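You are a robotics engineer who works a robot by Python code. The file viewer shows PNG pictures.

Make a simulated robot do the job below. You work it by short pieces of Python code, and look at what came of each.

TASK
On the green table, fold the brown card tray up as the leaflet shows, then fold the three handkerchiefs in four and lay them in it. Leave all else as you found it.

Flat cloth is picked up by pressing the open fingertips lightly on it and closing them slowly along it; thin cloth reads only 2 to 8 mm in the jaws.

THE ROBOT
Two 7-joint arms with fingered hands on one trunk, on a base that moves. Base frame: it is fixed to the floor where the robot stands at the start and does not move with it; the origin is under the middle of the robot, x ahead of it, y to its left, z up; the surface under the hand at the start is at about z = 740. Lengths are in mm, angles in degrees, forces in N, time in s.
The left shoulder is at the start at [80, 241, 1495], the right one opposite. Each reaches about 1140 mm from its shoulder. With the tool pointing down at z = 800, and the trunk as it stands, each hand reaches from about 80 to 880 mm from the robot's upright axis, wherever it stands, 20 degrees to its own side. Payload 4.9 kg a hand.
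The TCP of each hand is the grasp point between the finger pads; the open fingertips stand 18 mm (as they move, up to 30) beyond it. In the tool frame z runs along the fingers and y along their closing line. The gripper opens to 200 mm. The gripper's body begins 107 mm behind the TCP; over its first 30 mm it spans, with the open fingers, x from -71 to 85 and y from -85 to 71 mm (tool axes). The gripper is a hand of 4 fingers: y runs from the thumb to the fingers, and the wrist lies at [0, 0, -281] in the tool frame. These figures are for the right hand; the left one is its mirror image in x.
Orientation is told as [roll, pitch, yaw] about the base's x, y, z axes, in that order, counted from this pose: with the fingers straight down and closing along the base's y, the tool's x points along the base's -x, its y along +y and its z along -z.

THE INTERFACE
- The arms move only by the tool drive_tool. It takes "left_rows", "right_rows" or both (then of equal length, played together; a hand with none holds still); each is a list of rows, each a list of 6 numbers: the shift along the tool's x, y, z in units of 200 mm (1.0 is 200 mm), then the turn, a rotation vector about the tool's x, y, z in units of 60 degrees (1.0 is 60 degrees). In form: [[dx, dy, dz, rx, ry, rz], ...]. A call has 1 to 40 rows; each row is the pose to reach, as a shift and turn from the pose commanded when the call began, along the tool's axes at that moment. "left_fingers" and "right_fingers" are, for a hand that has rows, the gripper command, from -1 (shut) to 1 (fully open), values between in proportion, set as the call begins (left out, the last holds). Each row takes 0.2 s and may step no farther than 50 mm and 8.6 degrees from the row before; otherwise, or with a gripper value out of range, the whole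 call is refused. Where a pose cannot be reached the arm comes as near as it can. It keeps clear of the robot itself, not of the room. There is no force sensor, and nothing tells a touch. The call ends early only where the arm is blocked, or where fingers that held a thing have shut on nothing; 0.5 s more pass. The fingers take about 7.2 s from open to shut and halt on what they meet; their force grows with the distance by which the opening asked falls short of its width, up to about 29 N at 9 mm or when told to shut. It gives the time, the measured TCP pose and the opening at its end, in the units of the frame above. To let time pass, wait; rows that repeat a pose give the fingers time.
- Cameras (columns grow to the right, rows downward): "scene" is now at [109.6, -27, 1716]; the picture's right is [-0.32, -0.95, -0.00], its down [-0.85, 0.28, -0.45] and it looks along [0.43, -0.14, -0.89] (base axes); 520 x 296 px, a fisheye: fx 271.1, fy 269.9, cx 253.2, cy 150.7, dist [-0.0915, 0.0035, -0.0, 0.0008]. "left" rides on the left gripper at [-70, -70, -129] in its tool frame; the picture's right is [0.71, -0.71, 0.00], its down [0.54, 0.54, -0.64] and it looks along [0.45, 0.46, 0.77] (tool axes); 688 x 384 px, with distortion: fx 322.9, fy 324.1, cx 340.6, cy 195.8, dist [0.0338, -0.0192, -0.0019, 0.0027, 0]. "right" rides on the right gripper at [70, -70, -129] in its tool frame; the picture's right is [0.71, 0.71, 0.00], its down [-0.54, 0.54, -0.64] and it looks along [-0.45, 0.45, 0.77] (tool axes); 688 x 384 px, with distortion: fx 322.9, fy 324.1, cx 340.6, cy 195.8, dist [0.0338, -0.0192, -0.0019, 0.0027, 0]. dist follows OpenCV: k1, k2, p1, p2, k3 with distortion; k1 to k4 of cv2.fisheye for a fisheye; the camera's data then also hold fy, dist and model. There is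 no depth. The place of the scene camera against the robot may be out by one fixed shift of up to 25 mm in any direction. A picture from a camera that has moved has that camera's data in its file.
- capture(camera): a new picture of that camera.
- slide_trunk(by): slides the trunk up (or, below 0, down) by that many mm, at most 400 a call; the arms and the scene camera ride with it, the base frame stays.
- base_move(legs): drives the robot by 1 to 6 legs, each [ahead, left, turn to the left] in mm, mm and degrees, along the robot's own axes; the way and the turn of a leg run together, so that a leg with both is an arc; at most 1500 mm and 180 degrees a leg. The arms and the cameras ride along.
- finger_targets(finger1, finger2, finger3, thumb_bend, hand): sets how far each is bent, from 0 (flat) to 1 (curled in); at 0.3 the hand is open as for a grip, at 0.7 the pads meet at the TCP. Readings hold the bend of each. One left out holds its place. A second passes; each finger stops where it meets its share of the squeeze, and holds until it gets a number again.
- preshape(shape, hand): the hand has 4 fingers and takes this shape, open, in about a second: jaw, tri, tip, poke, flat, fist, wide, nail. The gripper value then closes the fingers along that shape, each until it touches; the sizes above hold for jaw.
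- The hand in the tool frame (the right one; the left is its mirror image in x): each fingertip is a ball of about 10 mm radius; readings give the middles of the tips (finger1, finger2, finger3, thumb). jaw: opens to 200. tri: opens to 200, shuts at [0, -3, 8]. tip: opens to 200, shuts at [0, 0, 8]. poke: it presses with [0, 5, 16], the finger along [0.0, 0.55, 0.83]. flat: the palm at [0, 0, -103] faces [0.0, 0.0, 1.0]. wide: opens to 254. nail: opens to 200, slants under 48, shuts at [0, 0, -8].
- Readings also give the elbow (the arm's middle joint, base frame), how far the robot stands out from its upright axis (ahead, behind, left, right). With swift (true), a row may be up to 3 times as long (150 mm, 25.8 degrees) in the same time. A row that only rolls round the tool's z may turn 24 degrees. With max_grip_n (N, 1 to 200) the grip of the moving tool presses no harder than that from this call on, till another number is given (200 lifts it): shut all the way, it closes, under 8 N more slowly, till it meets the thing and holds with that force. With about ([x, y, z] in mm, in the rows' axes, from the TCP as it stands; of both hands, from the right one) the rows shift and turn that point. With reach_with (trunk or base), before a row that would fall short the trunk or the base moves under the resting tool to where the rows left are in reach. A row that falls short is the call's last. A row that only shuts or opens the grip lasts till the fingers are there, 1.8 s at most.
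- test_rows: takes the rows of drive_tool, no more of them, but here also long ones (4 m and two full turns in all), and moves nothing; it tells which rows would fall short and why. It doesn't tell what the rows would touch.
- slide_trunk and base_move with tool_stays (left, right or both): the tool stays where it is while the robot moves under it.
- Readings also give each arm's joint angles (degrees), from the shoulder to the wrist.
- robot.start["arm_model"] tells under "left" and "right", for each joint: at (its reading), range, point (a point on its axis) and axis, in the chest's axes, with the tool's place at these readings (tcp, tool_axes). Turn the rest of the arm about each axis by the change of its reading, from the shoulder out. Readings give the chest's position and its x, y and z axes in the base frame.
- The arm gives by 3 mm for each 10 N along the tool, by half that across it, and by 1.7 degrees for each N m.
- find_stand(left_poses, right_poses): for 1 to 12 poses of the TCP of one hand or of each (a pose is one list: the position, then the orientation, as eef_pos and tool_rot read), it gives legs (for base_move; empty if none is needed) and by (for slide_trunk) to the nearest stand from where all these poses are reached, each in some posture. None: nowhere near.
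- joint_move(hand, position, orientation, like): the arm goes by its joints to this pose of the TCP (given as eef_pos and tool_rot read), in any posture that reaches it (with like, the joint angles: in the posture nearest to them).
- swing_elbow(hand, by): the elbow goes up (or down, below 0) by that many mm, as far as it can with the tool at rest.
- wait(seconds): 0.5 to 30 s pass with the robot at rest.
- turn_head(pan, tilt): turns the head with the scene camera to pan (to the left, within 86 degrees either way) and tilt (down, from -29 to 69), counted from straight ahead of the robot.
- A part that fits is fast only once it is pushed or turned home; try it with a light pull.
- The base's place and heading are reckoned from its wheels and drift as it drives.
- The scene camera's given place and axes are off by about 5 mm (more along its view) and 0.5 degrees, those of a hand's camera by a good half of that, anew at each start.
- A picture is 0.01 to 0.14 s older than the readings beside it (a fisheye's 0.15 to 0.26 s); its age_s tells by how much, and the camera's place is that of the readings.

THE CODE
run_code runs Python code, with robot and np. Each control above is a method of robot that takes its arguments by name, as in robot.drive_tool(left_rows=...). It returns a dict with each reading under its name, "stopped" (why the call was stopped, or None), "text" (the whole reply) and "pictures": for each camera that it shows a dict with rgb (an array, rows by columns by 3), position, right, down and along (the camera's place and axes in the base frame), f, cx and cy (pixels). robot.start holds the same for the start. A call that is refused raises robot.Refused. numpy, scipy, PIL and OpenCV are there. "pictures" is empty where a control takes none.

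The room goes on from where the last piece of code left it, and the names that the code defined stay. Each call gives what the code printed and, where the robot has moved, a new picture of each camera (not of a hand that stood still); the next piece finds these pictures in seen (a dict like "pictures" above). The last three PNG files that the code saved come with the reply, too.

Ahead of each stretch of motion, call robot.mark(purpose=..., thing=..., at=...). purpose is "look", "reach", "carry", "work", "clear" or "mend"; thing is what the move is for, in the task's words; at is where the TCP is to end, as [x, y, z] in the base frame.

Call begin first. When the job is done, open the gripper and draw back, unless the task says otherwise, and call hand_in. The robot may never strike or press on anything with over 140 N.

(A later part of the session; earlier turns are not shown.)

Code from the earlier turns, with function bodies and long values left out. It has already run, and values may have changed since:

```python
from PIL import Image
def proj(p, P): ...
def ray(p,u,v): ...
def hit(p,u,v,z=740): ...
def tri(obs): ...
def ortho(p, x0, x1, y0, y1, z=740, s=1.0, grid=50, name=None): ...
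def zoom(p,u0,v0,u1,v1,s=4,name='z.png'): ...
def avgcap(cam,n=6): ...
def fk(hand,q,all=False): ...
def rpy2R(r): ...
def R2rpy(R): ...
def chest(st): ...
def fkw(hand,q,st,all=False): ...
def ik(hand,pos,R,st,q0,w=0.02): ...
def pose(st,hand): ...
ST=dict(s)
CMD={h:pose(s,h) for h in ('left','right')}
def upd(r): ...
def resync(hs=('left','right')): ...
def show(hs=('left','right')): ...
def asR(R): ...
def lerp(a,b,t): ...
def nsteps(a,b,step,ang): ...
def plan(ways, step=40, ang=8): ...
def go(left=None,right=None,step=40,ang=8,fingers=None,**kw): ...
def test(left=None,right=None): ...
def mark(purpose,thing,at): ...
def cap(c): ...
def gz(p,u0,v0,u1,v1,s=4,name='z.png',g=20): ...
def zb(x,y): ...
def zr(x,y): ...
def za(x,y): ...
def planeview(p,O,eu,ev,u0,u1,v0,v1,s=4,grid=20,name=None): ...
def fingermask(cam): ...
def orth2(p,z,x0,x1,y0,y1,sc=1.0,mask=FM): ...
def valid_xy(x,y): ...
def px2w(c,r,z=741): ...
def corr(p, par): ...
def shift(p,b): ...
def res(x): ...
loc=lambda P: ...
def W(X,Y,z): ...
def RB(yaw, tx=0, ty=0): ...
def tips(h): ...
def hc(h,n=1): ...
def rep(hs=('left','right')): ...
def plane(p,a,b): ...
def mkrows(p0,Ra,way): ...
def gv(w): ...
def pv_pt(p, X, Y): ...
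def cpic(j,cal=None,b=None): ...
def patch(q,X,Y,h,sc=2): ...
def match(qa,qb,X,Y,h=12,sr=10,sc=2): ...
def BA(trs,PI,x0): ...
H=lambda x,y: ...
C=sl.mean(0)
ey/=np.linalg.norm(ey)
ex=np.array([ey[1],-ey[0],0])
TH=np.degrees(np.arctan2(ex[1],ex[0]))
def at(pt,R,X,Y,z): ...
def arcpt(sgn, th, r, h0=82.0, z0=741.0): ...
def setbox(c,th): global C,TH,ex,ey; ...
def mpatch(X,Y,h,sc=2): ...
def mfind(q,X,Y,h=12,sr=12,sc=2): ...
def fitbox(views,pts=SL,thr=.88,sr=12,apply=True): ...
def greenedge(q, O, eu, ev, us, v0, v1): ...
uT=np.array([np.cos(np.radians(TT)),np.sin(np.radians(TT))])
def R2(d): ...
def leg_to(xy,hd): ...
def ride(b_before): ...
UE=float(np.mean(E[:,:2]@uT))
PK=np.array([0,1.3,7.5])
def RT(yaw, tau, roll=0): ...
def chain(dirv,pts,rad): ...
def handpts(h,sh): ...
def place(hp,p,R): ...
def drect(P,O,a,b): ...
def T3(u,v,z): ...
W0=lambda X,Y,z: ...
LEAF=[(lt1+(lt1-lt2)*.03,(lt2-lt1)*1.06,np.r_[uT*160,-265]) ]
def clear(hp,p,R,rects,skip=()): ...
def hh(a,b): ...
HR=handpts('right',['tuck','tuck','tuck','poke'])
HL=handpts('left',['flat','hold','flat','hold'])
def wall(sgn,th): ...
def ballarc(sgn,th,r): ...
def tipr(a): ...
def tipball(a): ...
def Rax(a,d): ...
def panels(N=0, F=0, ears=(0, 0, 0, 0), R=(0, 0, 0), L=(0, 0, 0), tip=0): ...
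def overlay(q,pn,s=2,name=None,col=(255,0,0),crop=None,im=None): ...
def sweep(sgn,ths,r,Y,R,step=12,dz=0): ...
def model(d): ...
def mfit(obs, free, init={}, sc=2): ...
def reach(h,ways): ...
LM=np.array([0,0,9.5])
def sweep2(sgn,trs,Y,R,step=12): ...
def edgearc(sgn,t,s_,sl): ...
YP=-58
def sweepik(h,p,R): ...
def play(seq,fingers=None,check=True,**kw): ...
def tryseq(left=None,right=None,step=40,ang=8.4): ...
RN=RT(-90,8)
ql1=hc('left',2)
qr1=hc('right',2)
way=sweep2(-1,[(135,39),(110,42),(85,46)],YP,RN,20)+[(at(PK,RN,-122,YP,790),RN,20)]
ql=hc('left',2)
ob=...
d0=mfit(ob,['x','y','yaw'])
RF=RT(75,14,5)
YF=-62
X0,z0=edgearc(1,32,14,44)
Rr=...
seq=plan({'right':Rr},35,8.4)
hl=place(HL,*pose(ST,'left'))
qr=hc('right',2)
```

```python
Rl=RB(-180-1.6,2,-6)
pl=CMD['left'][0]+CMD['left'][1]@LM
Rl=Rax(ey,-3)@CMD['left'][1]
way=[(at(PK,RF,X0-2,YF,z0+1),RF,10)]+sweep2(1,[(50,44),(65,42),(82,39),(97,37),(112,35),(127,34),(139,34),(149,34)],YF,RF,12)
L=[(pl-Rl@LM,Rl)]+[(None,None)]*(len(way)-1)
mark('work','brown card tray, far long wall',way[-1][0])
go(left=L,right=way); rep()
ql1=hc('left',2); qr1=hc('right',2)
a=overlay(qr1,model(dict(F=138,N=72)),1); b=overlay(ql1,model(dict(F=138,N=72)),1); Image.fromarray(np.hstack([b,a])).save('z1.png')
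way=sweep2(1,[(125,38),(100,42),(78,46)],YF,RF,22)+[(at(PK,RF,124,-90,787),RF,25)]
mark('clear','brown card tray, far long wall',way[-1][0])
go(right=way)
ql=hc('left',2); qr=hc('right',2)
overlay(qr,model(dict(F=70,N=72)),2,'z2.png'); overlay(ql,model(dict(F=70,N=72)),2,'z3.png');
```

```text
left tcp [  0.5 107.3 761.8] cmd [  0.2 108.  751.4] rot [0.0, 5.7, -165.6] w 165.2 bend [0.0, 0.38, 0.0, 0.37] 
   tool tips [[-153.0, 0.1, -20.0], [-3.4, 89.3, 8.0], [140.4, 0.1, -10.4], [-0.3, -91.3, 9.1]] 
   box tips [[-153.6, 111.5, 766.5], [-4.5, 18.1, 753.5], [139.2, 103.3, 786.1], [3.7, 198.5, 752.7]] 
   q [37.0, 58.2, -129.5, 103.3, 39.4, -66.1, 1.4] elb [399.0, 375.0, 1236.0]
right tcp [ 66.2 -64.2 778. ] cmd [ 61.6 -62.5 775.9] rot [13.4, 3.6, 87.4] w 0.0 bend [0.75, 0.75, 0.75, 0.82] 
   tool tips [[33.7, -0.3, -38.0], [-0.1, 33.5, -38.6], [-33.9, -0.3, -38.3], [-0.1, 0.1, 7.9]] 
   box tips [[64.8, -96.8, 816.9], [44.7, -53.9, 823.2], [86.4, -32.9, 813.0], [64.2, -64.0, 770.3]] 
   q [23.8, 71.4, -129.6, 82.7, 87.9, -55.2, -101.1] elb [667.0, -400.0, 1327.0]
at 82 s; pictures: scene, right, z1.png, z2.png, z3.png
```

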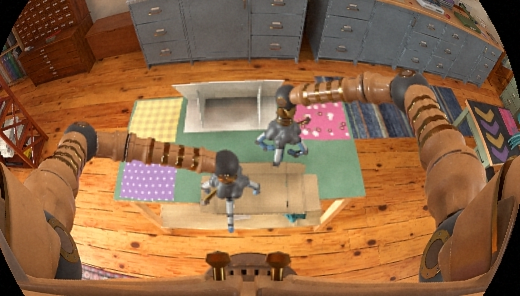

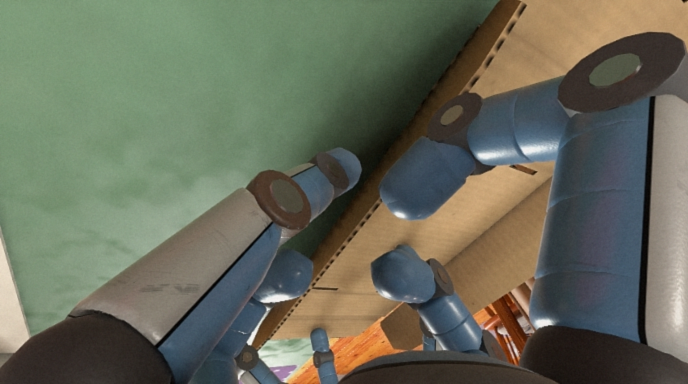

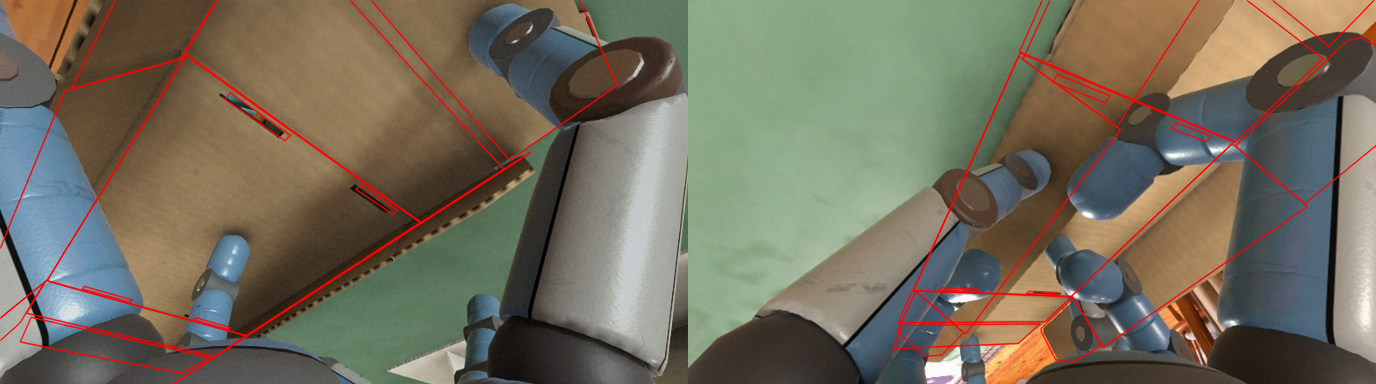

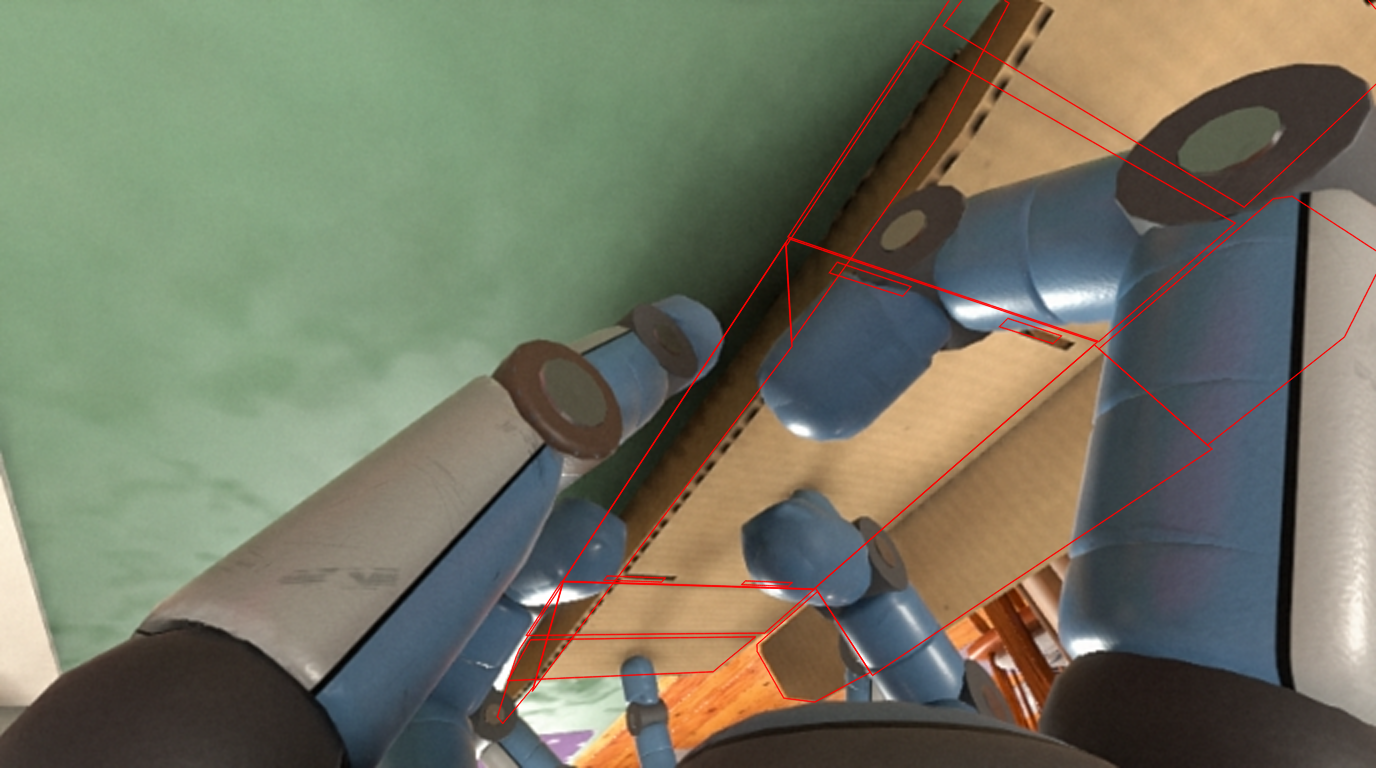

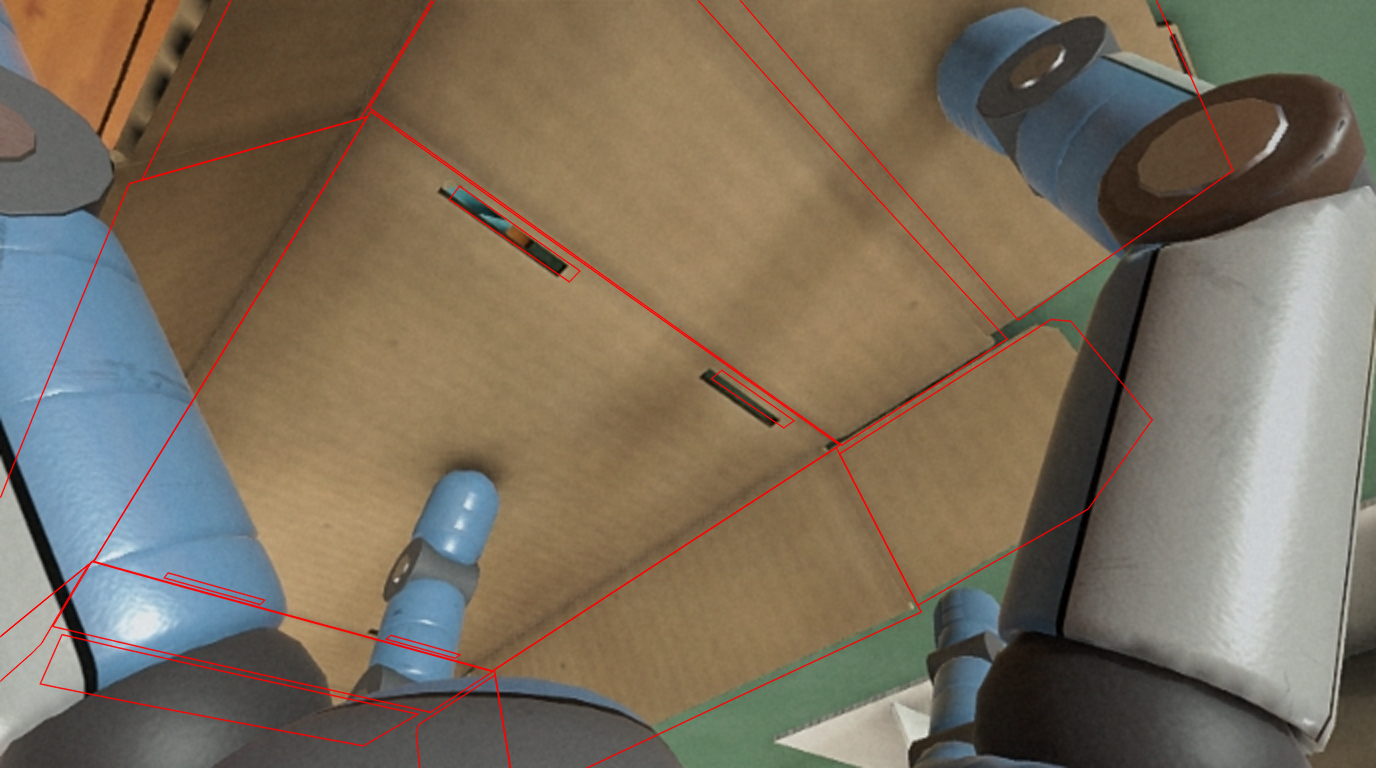

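```python
ob=[(ql,('m','s43102',1,2),(775,423)),(ql,('m','s43102',0,3),(704,373)),(ql,('m','s-43102',1,2),(561,272)),(ql,('m','s-43102',0,3),(442,187)),(ql,('Le',2),(994,341)),
    (qr,('m','s-43-102',0,3),(1070,346)),(qr,('m','s43102',0,3),(674,579))]
d0=mfit(ob,['x','y','yaw'])
dq=mfit([(ql,('N',2),(122,158)),(ql,('F',2),(913,606)),(ql,('F',1,2),(660,724)),(qr,('F',1,2),(745,425)),(qr,('F',1,2),(650,550))],['N','F'],{**d0,'N':70,'F':65})
mfit([(qr1,('F',1,2),(1150-688,162)),(qr1,('F',1,2),(1010-688,300)),(ql1,('F',1,2),(300,307))],['F'],{**d0,'F':130},sc=1)
```

```text
{'x': -6.1, 'y': -1.3, 'yaw': -1.4} res 1.6
{'x': -6.1, 'y': -1.3, 'yaw': -1.4, 'N': 73.4, 'F': 67.2} res 2.2
{'x': -6.1, 'y': -1.3, 'yaw': -1.4, 'F': 131.4} res 12.8
at 82 s; pictures: none, as the robot has not moved
```

```python
setbox(C+d0['x']*ex+d0['y']*ey,TH+d0['yaw']); print('inside',C[:2]@uT-UE,TH)
def earball(sx,sy,tw,al,a,b):
    al=np.radians(al); tw=np.radians(tw); y=a*np.cos(al)+11*np.sin(al); n=a*np.sin(al)-11*np.cos(al)
    return sx*(82+b*np.cos(tw)-n*np.sin(tw)), sy*(105+y), 742+b*np.sin(tw)+n*np.cos(tw)
def rects(d,keys):
    pn=model(d); out=[]
    for k in keys:
        Q=pn[k]
        if len(Q)==6: out+=[(Q[0],(Q[1]-Q[0])*.96,(Q[5]-Q[0])*54/74),(Q[0],(Q[1]-Q[0])*.72,(Q[5]-Q[0])*77/74)]
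        else: out.append((Q[0],Q[1]-Q[0],Q[3]-Q[0]))
    return out
ALS=((-8,52,38),(15,52,38),(40,52,37),(65,50,35),(90,48,33),(115,46,32),(141,44,32))
hl=place(HL,*pose(ST,'left'))
RE={1:RT(25,14),-1:RT(-25,14)}
for sx,tw,nm in((1,68,'FR'),(-1,74,'NR')):
    for al,a,b in ALS:
        p=at(PK,RE[sx],*earball(sx,-1,tw,al,a,b)); rc=rects({'F':68,'N':74,'FR':70,nm:max(al,0)},['F','N','FR','NR'])
        print(nm,al,np.round(earball(sx,-1,tw,al,a,b)),clear(HR,p,RE[sx],rc,['th']),clear(HR,p,RE[sx],rc),hh(place(HR,p,RE[sx]),hl)[0])
```

```text
inside 34.63581662674511 14.58767678173348
FR -8 [ 113. -155.  770.] (np.float64(15.5), np.str_('f2')) (np.float64(8.5), np.str_('th')) 121.2
FR 15 [  94. -158.  778.] (np.float64(25.0), np.str_('f2')) (np.float64(1.6), np.str_('th')) 115.8
FR 40 [  73. -152.  786.] (np.float64(23.1), np.str_('f1')) (np.float64(1.6), np.str_('th')) 104.7
FR 65 [  57. -136.  790.] (np.float64(23.3), np.str_('f3')) (np.float64(1.5), np.str_('th')) 88.4
FR 90 [  50. -116.  791.] (np.float64(18.5), np.str_('f3')) (np.float64(1.3), np.str_('th')) 69.9
FR 115 [ 51. -96. 789.] (np.float64(17.2), np.str_('f3')) (np.float64(1.0), np.str_('th')) 52.5
FR 141 [ 60. -78. 785.] (np.float64(16.8), np.str_('f3')) (np.float64(0.8), np.str_('th')) 40.5
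NR -8 [-110. -155.  774.] (np.float64(15.7), np.str_('f2')) (np.float64(8.5), np.str_('th')) 118.4
NR 15 [ -90. -158.  779.] (np.float64(25.0), np.str_('f2')) (np.float64(1.5), np.str_('th')) 112.9
NR 40 [ -68. -152.  784.] (np.float64(24.8), np.str_('f3')) (np.float64(1.5), np.str_('th')) 101.7
NR 65 [ -53. -136.  787.] (np.float64(19.7), np.str_('f1')) (np.float64(1.4), np.str_('th')) 85.2
NR 90 [ -45. -116.  787.] (np.float64(13.1), np.str_('f1')) (np.float64(1.3), np.str_('th')) 66.2
NR 115 [-46. -96. 786.] (np.float64(12.0), np.str_('f1')) (np.float64(1.1), np.str_('th')) 48.0
NR 141 [-56. -78. 783.] (np.float64(13.2), np.str_('f1')) (np.float64(0.8), np.str_('th')) 33.9
at 82 s; pictures: none, as the robot has not moved
```

```python
def earway(sx,sy,tw,R,als=ALS,step=16): return [(at(PKh[sy],R,*earball(sx,sy,tw,al,a,b)),R,step) for al,a,b in als]
PKh={-1:np.array([0,0.5,7.8]),1:np.array([0,0.5,7.8])}; PK=PKh[-1]
w=earway(1,-1,68,RE[1]); w[0]=(at(PK,RE[1],117,-153,772),RE[1],30)
mark('work','brown card tray, far right ear',w[-1][0])
go(right=w,ang=8.4); rep(['right'])
qr1=hc('right',2); overlay(qr1,model(dict(F=68,N=73,FR=138)),2,'z1.png')
w=earway(1,-1,68,RE[1],((112,48,33),(85,50,35),(55,54,38)),25)+[(at(PK,RT(5,14),20,-175,815),RT(5,14),35)]
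mark('reach','brown card tray, near right ear',at(PK,RE[-1],-113,-155,774))
go(right=w,ang=8.4)
qr=hc('right',2); overlay(qr,model(dict(F=68,N=73,FR=70)),2,'z2.png');
```

```text
right tcp [ 61.3 -80.2 792.7] cmd [ 61.4 -79.9 792.7] rot [14.1, 0.2, 39.5] w 0.0 bend [0.75, 0.75, 0.75, 0.8] 
   tool tips [[33.7, -0.3, -38.0], [-0.1, 33.5, -38.6], [-33.9, -0.3, -38.3], [-0.1, 0.1, 7.9]] 
   box tips [[34.8, -103.0, 829.6], [51.8, -59.1, 838.3], [96.2, -74.6, 829.7], [60.5, -78.3, 785.1]] 
   q [39.9, 69.5, -128.8, 94.8, 74.9, -47.0, -53.5] elb [633.0, -509.9, 1313.0]
at 88 s; pictures: scene, right, z1.png, z2.png
```

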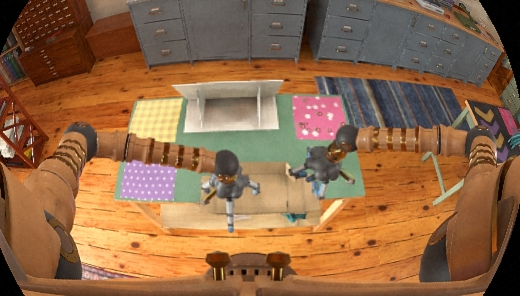

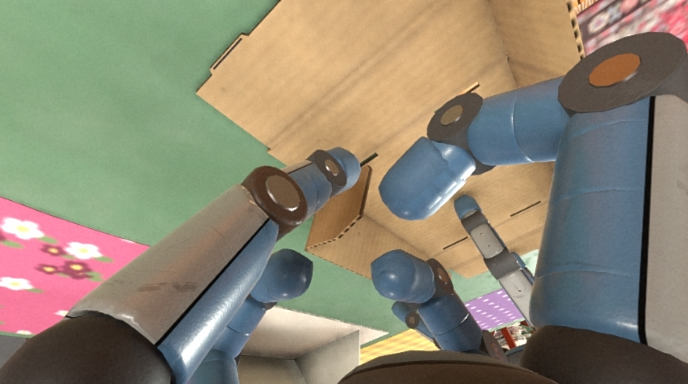

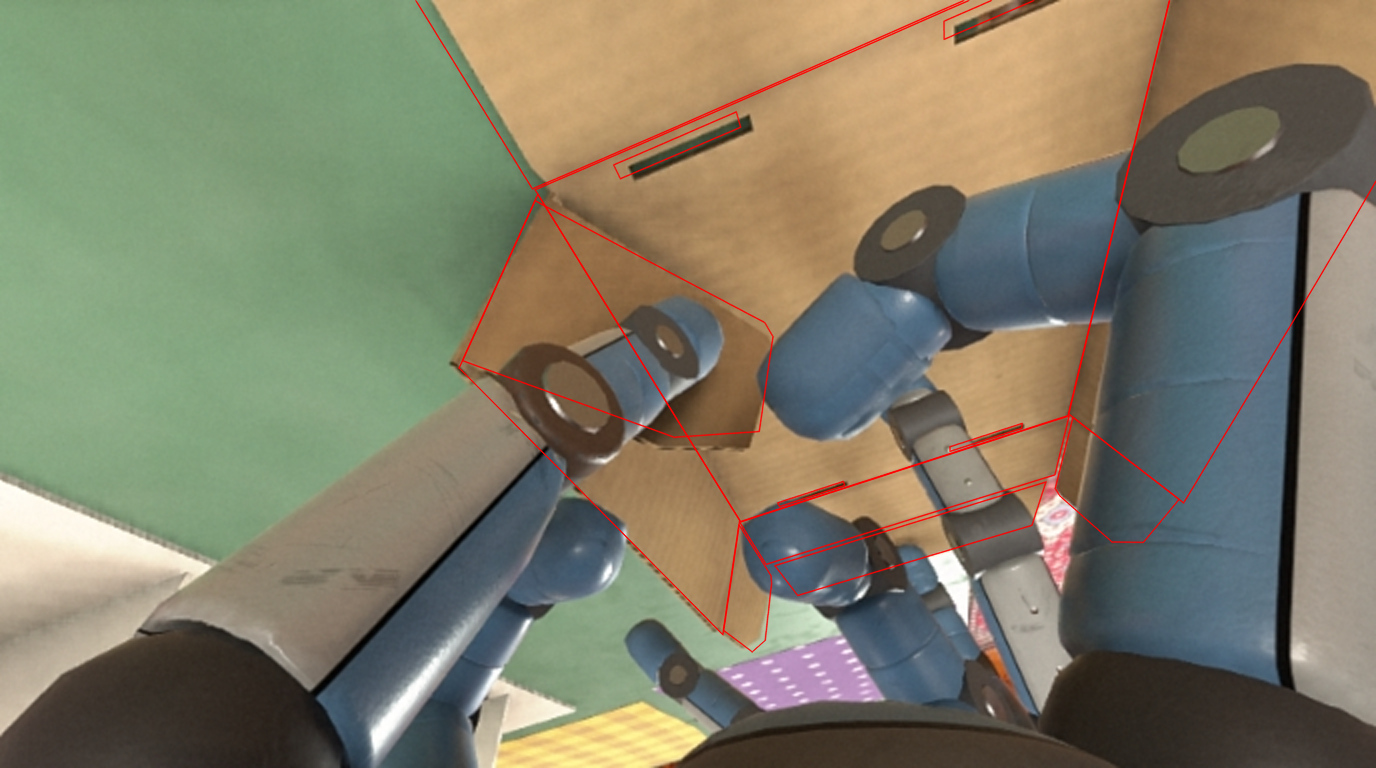

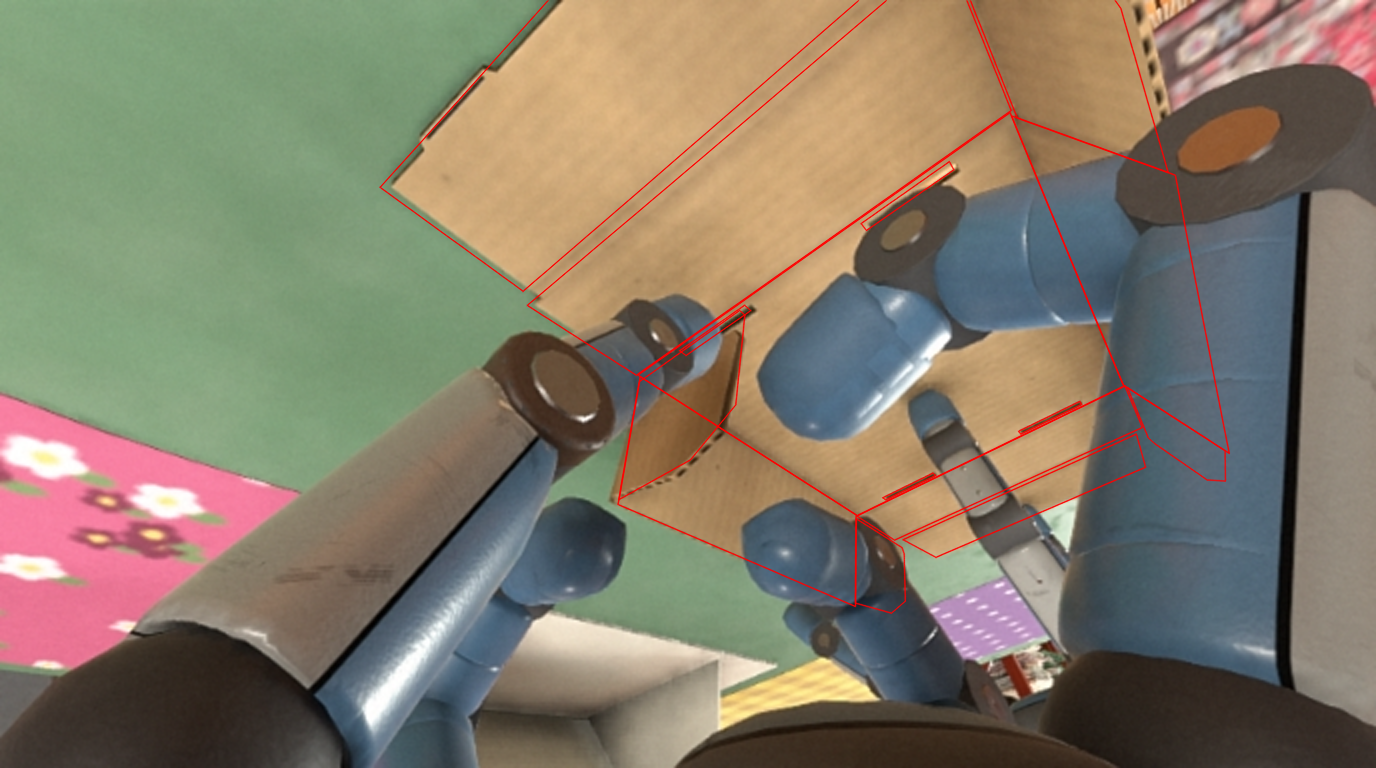

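```python
setbox(C-1.5*ex+0.5*ey,TH-0.3)
w=earway(-1,-1,74,RE[-1]); w=[(at(PK,RE[-1],-112,-160,815),RE[-1],35),(at(PK,RE[-1],-118,-154,776),RE[-1],25)]+w[1:]
print(tryseq(right=w))
mark('work','brown card tray, near right ear',w[-1][0])
go(right=w,ang=8.4); rep(['right'])
w=earway(-1,-1,74,RE[-1],((112,48,33),(85,50,35),(58,54,38)),25)+[(at(PK,RT(-10,5),-40,-160,830),RT(-10,5),35)]
mark('clear','brown card tray, near right ear',w[-1][0])
go(right=w,ang=8.4)
qr=hc('right',2); overlay(qr,model(dict(F=67,N=73,FR=73,NR=72)),2,'z2.png'); QR_e=avgcap('right',3); QL_e=avgcap('left',3)
```

```text
every row is in reach
right tcp [-56.9 -80.3 790.1] cmd [-57.  -79.9 790.2] rot [13.9, 0.1, -10.5] w 0.0 bend [0.75, 0.75, 0.75, 0.83] 
   tool tips [[33.7, -0.3, -38.0], [-0.1, 33.5, -38.6], [-33.9, -0.3, -38.3], [-0.4, 1.7, 7.3]] 
   box tips [[-91.4, -74.8, 827.0], [-47.0, -59.3, 835.6], [-30.1, -103.2, 827.1], [-55.1, -77.4, 783.4]] 
   q [68.1, 52.5, -135.7, 115.7, 33.3, -61.8, 5.9] elb [470.0, -614.0, 1198.0]
at 94 s; pictures: scene, right, z2.png
```

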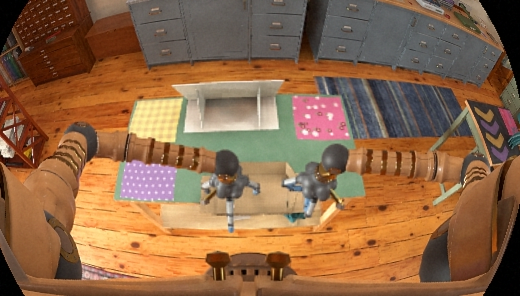

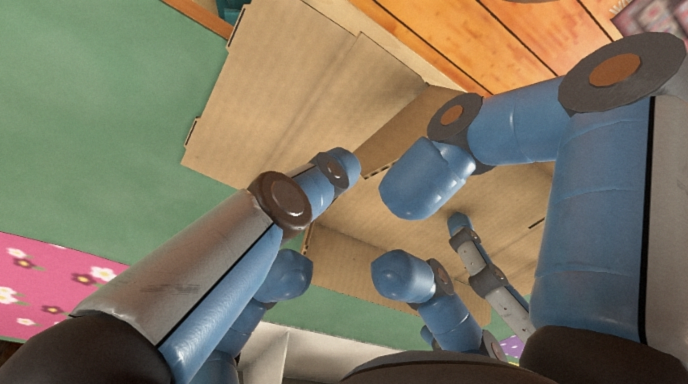

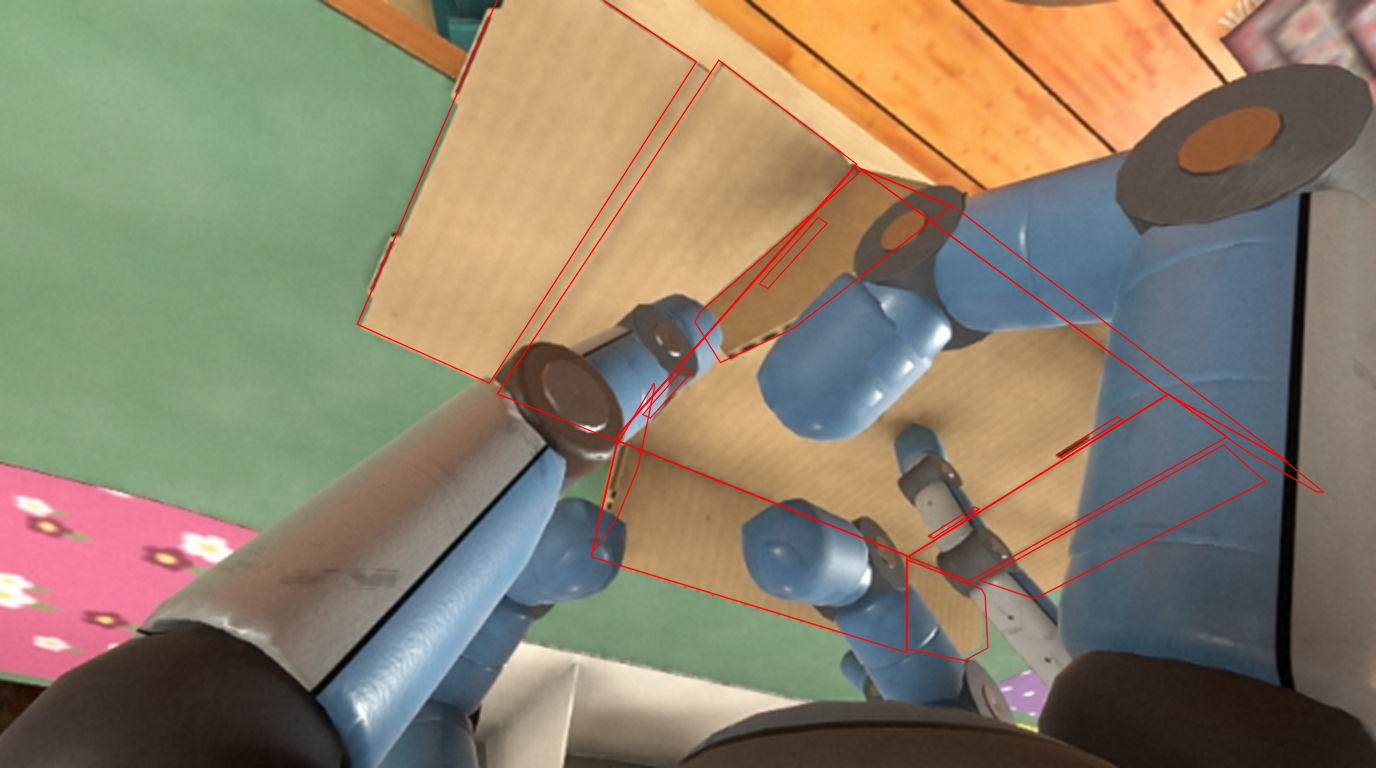

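```python
HLp=handpts('left',['tuck','tuck','tuck','poke'])
LE={1:RT(-205,14),-1:RT(-155,14)}
cur={'F':67,'N':73,'FR':73,'NR':72}
for yaw,tau,Y in((0,0,-30),(0,15,-30),(0,20,-30),(0,20,-40),(-45,0,-30),(0,25,-30),(0,25,-20),(0,15,-45)):
    R=RT(yaw,tau); p=at(PK,R,3,Y,753)
    print((yaw,tau,Y),clear(HR,p,R,rects(cur,['F','N','FR','NR'])),[hh(place(HR,p,R),place(HLp,at(PK,LE[sx],*earball(sx,1,70,141,44,32)),LE[sx]))[0] for sx in(1,-1)])
```

```text
(0, 0, -30) (np.float64(9.3), np.str_('f1')) [np.float64(-8.0), np.float64(-3.3)]
(0, 15, -30) (np.float64(7.6), np.str_('f1')) [np.float64(-0.9), np.float64(5.0)]
(0, 20, -30) (np.float64(6.3), np.str_('f1')) [np.float64(0.4), np.float64(6.1)]
(0, 20, -40) (np.float64(6.3), np.str_('f1')) [np.float64(3.4), np.float64(8.6)]
(-45, 0, -30) (np.float64(12.4), np.str_('f3')) [np.float64(-16.4), np.float64(-18.5)]
(0, 25, -30) (np.float64(4.8), np.str_('f1')) [np.float64(2.0), np.float64(7.5)]
(0, 25, -20) (np.float64(4.8), np.str_('f1')) [np.float64(-0.5), np.float64(5.4)]
(0, 15, -45) (np.float64(7.6), np.str_('f1')) [np.float64(3.2), np.float64(8.5)]
at 94 s; pictures: none, as the robot has not moved
```

```python
for tau,Y in((18,-45),(18,-55),(22,-55)):
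  R=RT(0,tau); p=at(PK,R,3,Y,753)
  print((tau,Y),clear(HR,p,R,rects(cur,['F','N','FR','NR'])))
  for lt,ly in((24,10),(24,0),(30,10),(30,0),(30,20)):
    LE={1:RT(-180-ly,lt),-1:RT(-180+ly,lt)}
    cl=[]
    for sx,tw,nm in((1,68,'FL'),(-1,74,'NL')):
        cl.append(min(clear(HLp,at(PK,LE[sx],*earball(sx,1,tw,al,a,b)),LE[sx],rects({'F':68,'N':74,'FL':72,nm:max(al,0)},['F','N','FL','NL']),['th'])[0] for al,a,b in ALS))
    print('   ',(lt,ly),[float(hh(place(HR,p,R),place(HLp,at(PK,LE[sx],*earball(sx,1,70,141,44,32)),LE[sx]))[0]) for sx in(1,-1)],np.round(cl,1))
```

```text
(18, -45) (np.float64(6.8), np.str_('f1'))
    (24, 10) [27.6, 33.1] [16.2 10.8]
    (24, 0) [34.6, 40.2] [15.4  8.8]
    (30, 10) [32.6, 37.9] [14.6  9.2]
    (30, 0) [37.6, 43.1] [13.7  8.5]
    (30, 20) [28.2, 33.2] [14.9 10.2]
(18, -55) (np.float64(6.8), np.str_('f1'))
    (24, 10) [31.3, 36.4] [16.2 10.8]
    (24, 0) [37.7, 43.1] [15.4  8.8]
    (30, 10) [37.3, 42.1] [14.6  9.2]
    (30, 0) [42.2, 47.2] [13.7  8.5]
    (30, 20) [33.4, 38.0] [14.9 10.2]
(22, -55) (np.float64(5.7), np.str_('f1'))
    (24, 10) [32.5, 37.5] [16.2 10.8]
    (24, 0) [39.1, 44.4] [15.4  8.8]
    (30, 10) [39.5, 44.1] [14.6  9.2]
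    (30, 0) [44.3, 49.2] [13.7  8.5]
    (30, 20) [35.8, 40.1] [14.9 10.2]
at 94 s; pictures: none, as the robot has not moved
```

```python
RH=RT(0,15); RL=RT(-180,24)
L=[(W(0,110,800),RB(-180,0,-3)),(W(30,140,845),RT(-180,8)),(W(110,165,845),RT(-180,22))]
Rr=[(None,None),(at(PK,RH,-15,-110,832),RH),(at(PK,RH,3,-42,805),RH)]
seq=plan({'left':L,'right':Rr},35,8.4)
print(min(hh(place(HR,*a),place(HL,*b)) for a,b in zip(seq['right'],seq['left'])),min(clear(HR,*a,rects(cur,['F','N','FR','NR'])) for a in seq['right']),min(clear(HL,*a,rects(cur,['F','N','FL','NL'])) for a in seq['left']))
mark('reach','brown card tray, far left ear',at(PK,RL,117,153,772))
play(seq)
upd(robot.preshape(shape='poke',hand='left'))
L=[(at(PK,RL,119,155,790),RL),(at(PK,RL,118,154,773),RL)]
Rr=[(at(PK,RH,3,-42,757),RH,25),(at(PK,RH,3,-42,745),RH,4)]
go(left=L,right=Rr); rep()
ql=hc('left',2); qr=hc('right',2)
overlay(qr,model(cur),2,'z2.png'); overlay(ql,model(cur),2,'z3.png');
```

```text
(np.float64(81.1), np.str_('f2'), np.str_('f2')) (np.float64(19.2), np.str_('th')) (np.float64(12.8), np.str_('f1'))
left tcp [117.6 159.1 780.4] cmd [118.  157.6 779.9] rot [23.8, -0.1, -165.4] w 0.0 bend [0.75, 0.75, 0.75, 0.81] 
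   tool tips [[-34.0, 0.5, -39.3], [-0.4, 33.5, -37.3], [33.9, 0.6, -39.4], [0.7, 0.5, 7.9]] 
   box tips [[83.5, 174.3, 816.6], [117.3, 143.5, 828.0], [151.4, 174.7, 816.6], [118.3, 155.5, 773.4]] 
   q [49.8, 61.5, -123.2, 89.0, 76.2, -41.8, -44.2] elb [344.0, 438.0, 1260.0]
right tcp [  4.5 -44.8 757.1] cmd [  3.  -44.5 752.4] rot [15.4, 0.0, 14.1] w 0.0 bend [0.75, 0.75, 0.75, 0.83] 
   tool tips [[33.7, -0.3, -38.0], [-0.1, 33.5, -38.6], [-33.9, -0.3, -38.3], [0.2, 5.2, 5.2]] 
   box tips [[-29.3, -55.0, 793.7], [4.6, -22.7, 803.2], [38.3, -55.3, 793.9], [4.3, -38.4, 753.5]] 
   q [50.6, 56.0, -128.9, 101.1, 50.6, -51.7, -21.0] elb [555.0, -546.0, 1223.0]
at 100 s; pictures: scene, right, left, z2.png, z3.png
```

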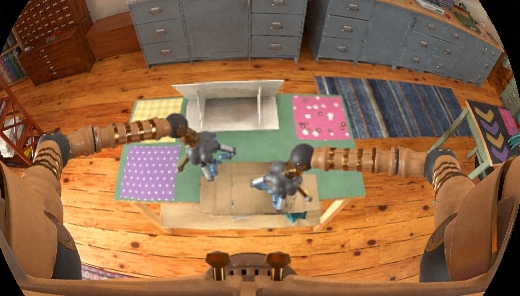

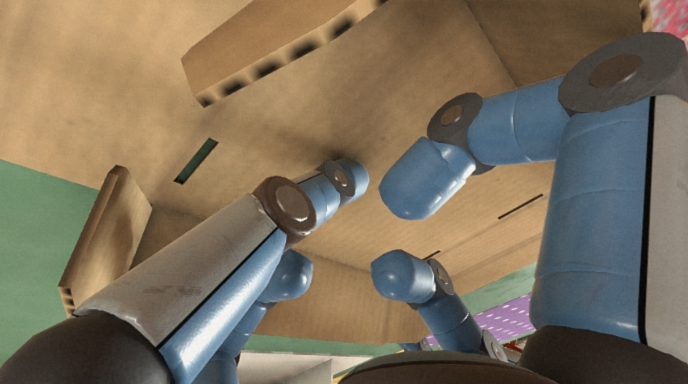

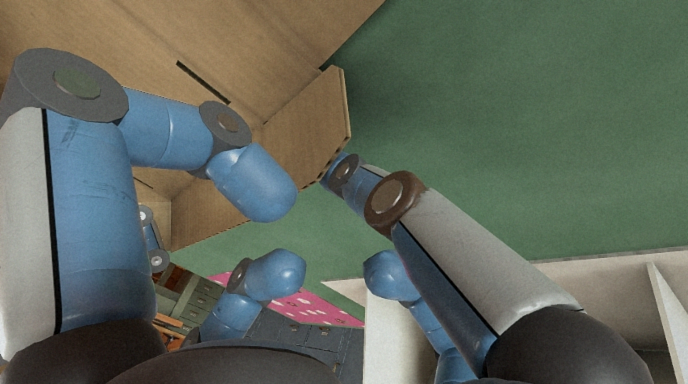

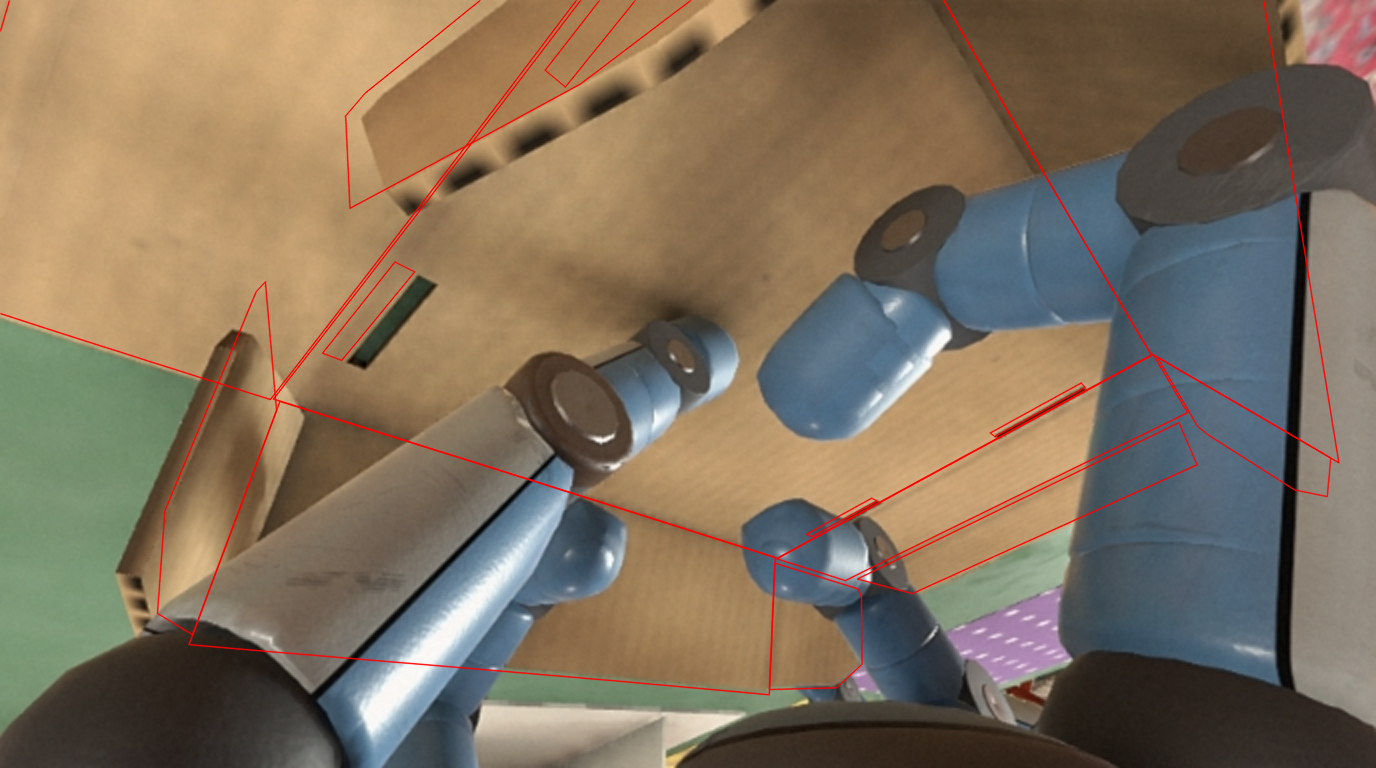

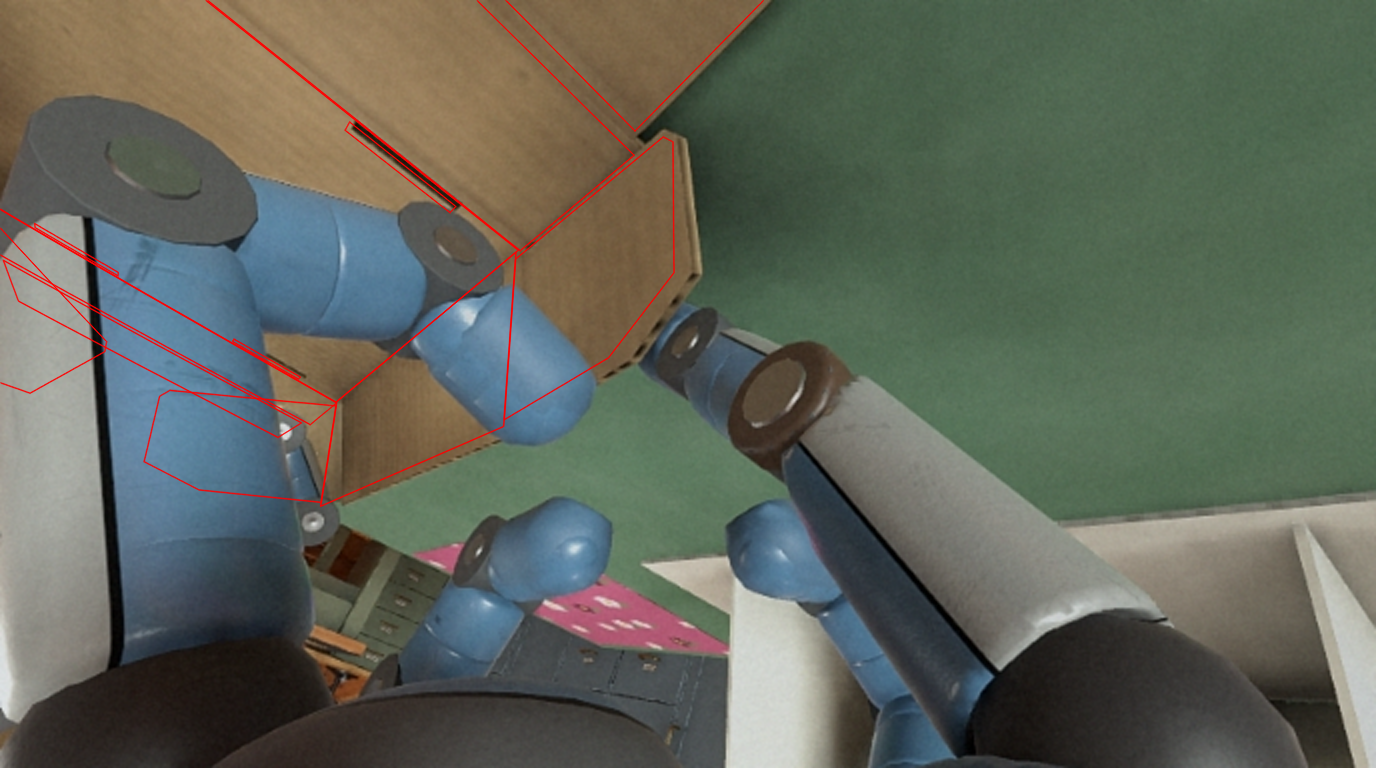

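```python
setbox(C+3*ey+1.5*ex,TH)
w=earway(1,1,68,RL)[1:]
mark('work','brown card tray, far left ear',w[-1][0])
go(left=w,ang=8.4); rep(['left'])
ql1=hc('left',2); overlay(ql1,model({**cur,'FL':138}),2,'z1.png')
w=earway(1,1,68,RL,((112,48,33),(85,50,35),(55,54,38)),25)+[(at(PK,RL,20,170,815),RL,35),(at(PK,RL,-112,160,815),RL,40),(at(PK,RL,-118,154,777),RL,25)]
mark('reach','brown card tray, near left ear',w[-1][0])
go(left=w,ang=8.4)
w=earway(-1,1,74,RL)[1:]
mark('work','brown card tray, near left ear',w[-1][0])
go(left=w,ang=8.4); rep()
w=earway(-1,1,74,RL,((112,48,33),(85,50,35),(58,54,38)),25)+[(at(PK,RL,-60,215,785),RL,35)]
mark('clear','brown card tray, near left ear',w[-1][0])
go(left=w,ang=8.4)
cur.update(FL=72,NL=72)
ql=hc('left',2); qr=hc('right',2)
overlay(qr,model(cur),2,'z2.png'); overlay(ql,model(cur),2,'z3.png');
```

```text
left tcp [ 60.   82.6 793.4] cmd [ 60.4  81.4 792.2] rot [23.7, -0.2, -165.5] w 0.0 bend [0.75, 0.75, 0.75, 0.8] 
   tool tips [[-34.0, 0.5, -39.3], [-0.4, 33.5, -37.3], [33.9, 0.6, -39.4], [0.2, -1.6, 9.2]] 
   box tips [[26.1, 97.8, 829.7], [59.8, 66.9, 841.0], [94.0, 98.0, 829.6], [60.2, 80.4, 784.3]] 
   q [48.1, 58.4, -123.7, 97.7, 62.3, -44.8, -27.7] elb [347.0, 420.0, 1240.0]
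left tcp [-56.4  81.7 791. ] cmd [-56.   81.4 789.7] rot [23.8, -0.1, -165.5] w 0.0 bend [0.75, 0.75, 0.75, 0.8] 
   tool tips [[-34.0, 0.5, -39.3], [-0.4, 33.5, -37.3], [33.9, 0.6, -39.4], [0.0, 1.0, 8.0]] 
   box tips [[-90.4, 97.0, 827.2], [-56.7, 66.1, 838.6], [-22.5, 97.2, 827.2], [-56.4, 77.6, 784.1]] 
   q [60.1, 53.6, -133.6, 110.9, 45.2, -49.3, -17.9] elb [268.0, 433.0, 1207.0]
right tcp [  3.  -46.8 758.3] cmd [  1.5 -47.5 752.4] rot [15.5, 0.0, 14.1] w 0.0 bend [0.75, 0.75, 0.75, 0.81] 
   tool tips [[33.7, -0.3, -38.0], [-0.1, 33.5, -38.6], [-33.9, -0.3, -38.3], [-0.1, 4.5, 6.4]] 
   box tips [[-30.8, -57.2, 794.8], [3.2, -24.9, 804.4], [36.8, -57.5, 795.1], [3.1, -40.8, 753.3]] 
   q [50.6, 56.0, -128.8, 101.0, 50.8, -51.5, -21.1] elb [555.0, -546.0, 1223.0]
at 112 s; pictures: scene, left, z1.png, z2.png, z3.png
```

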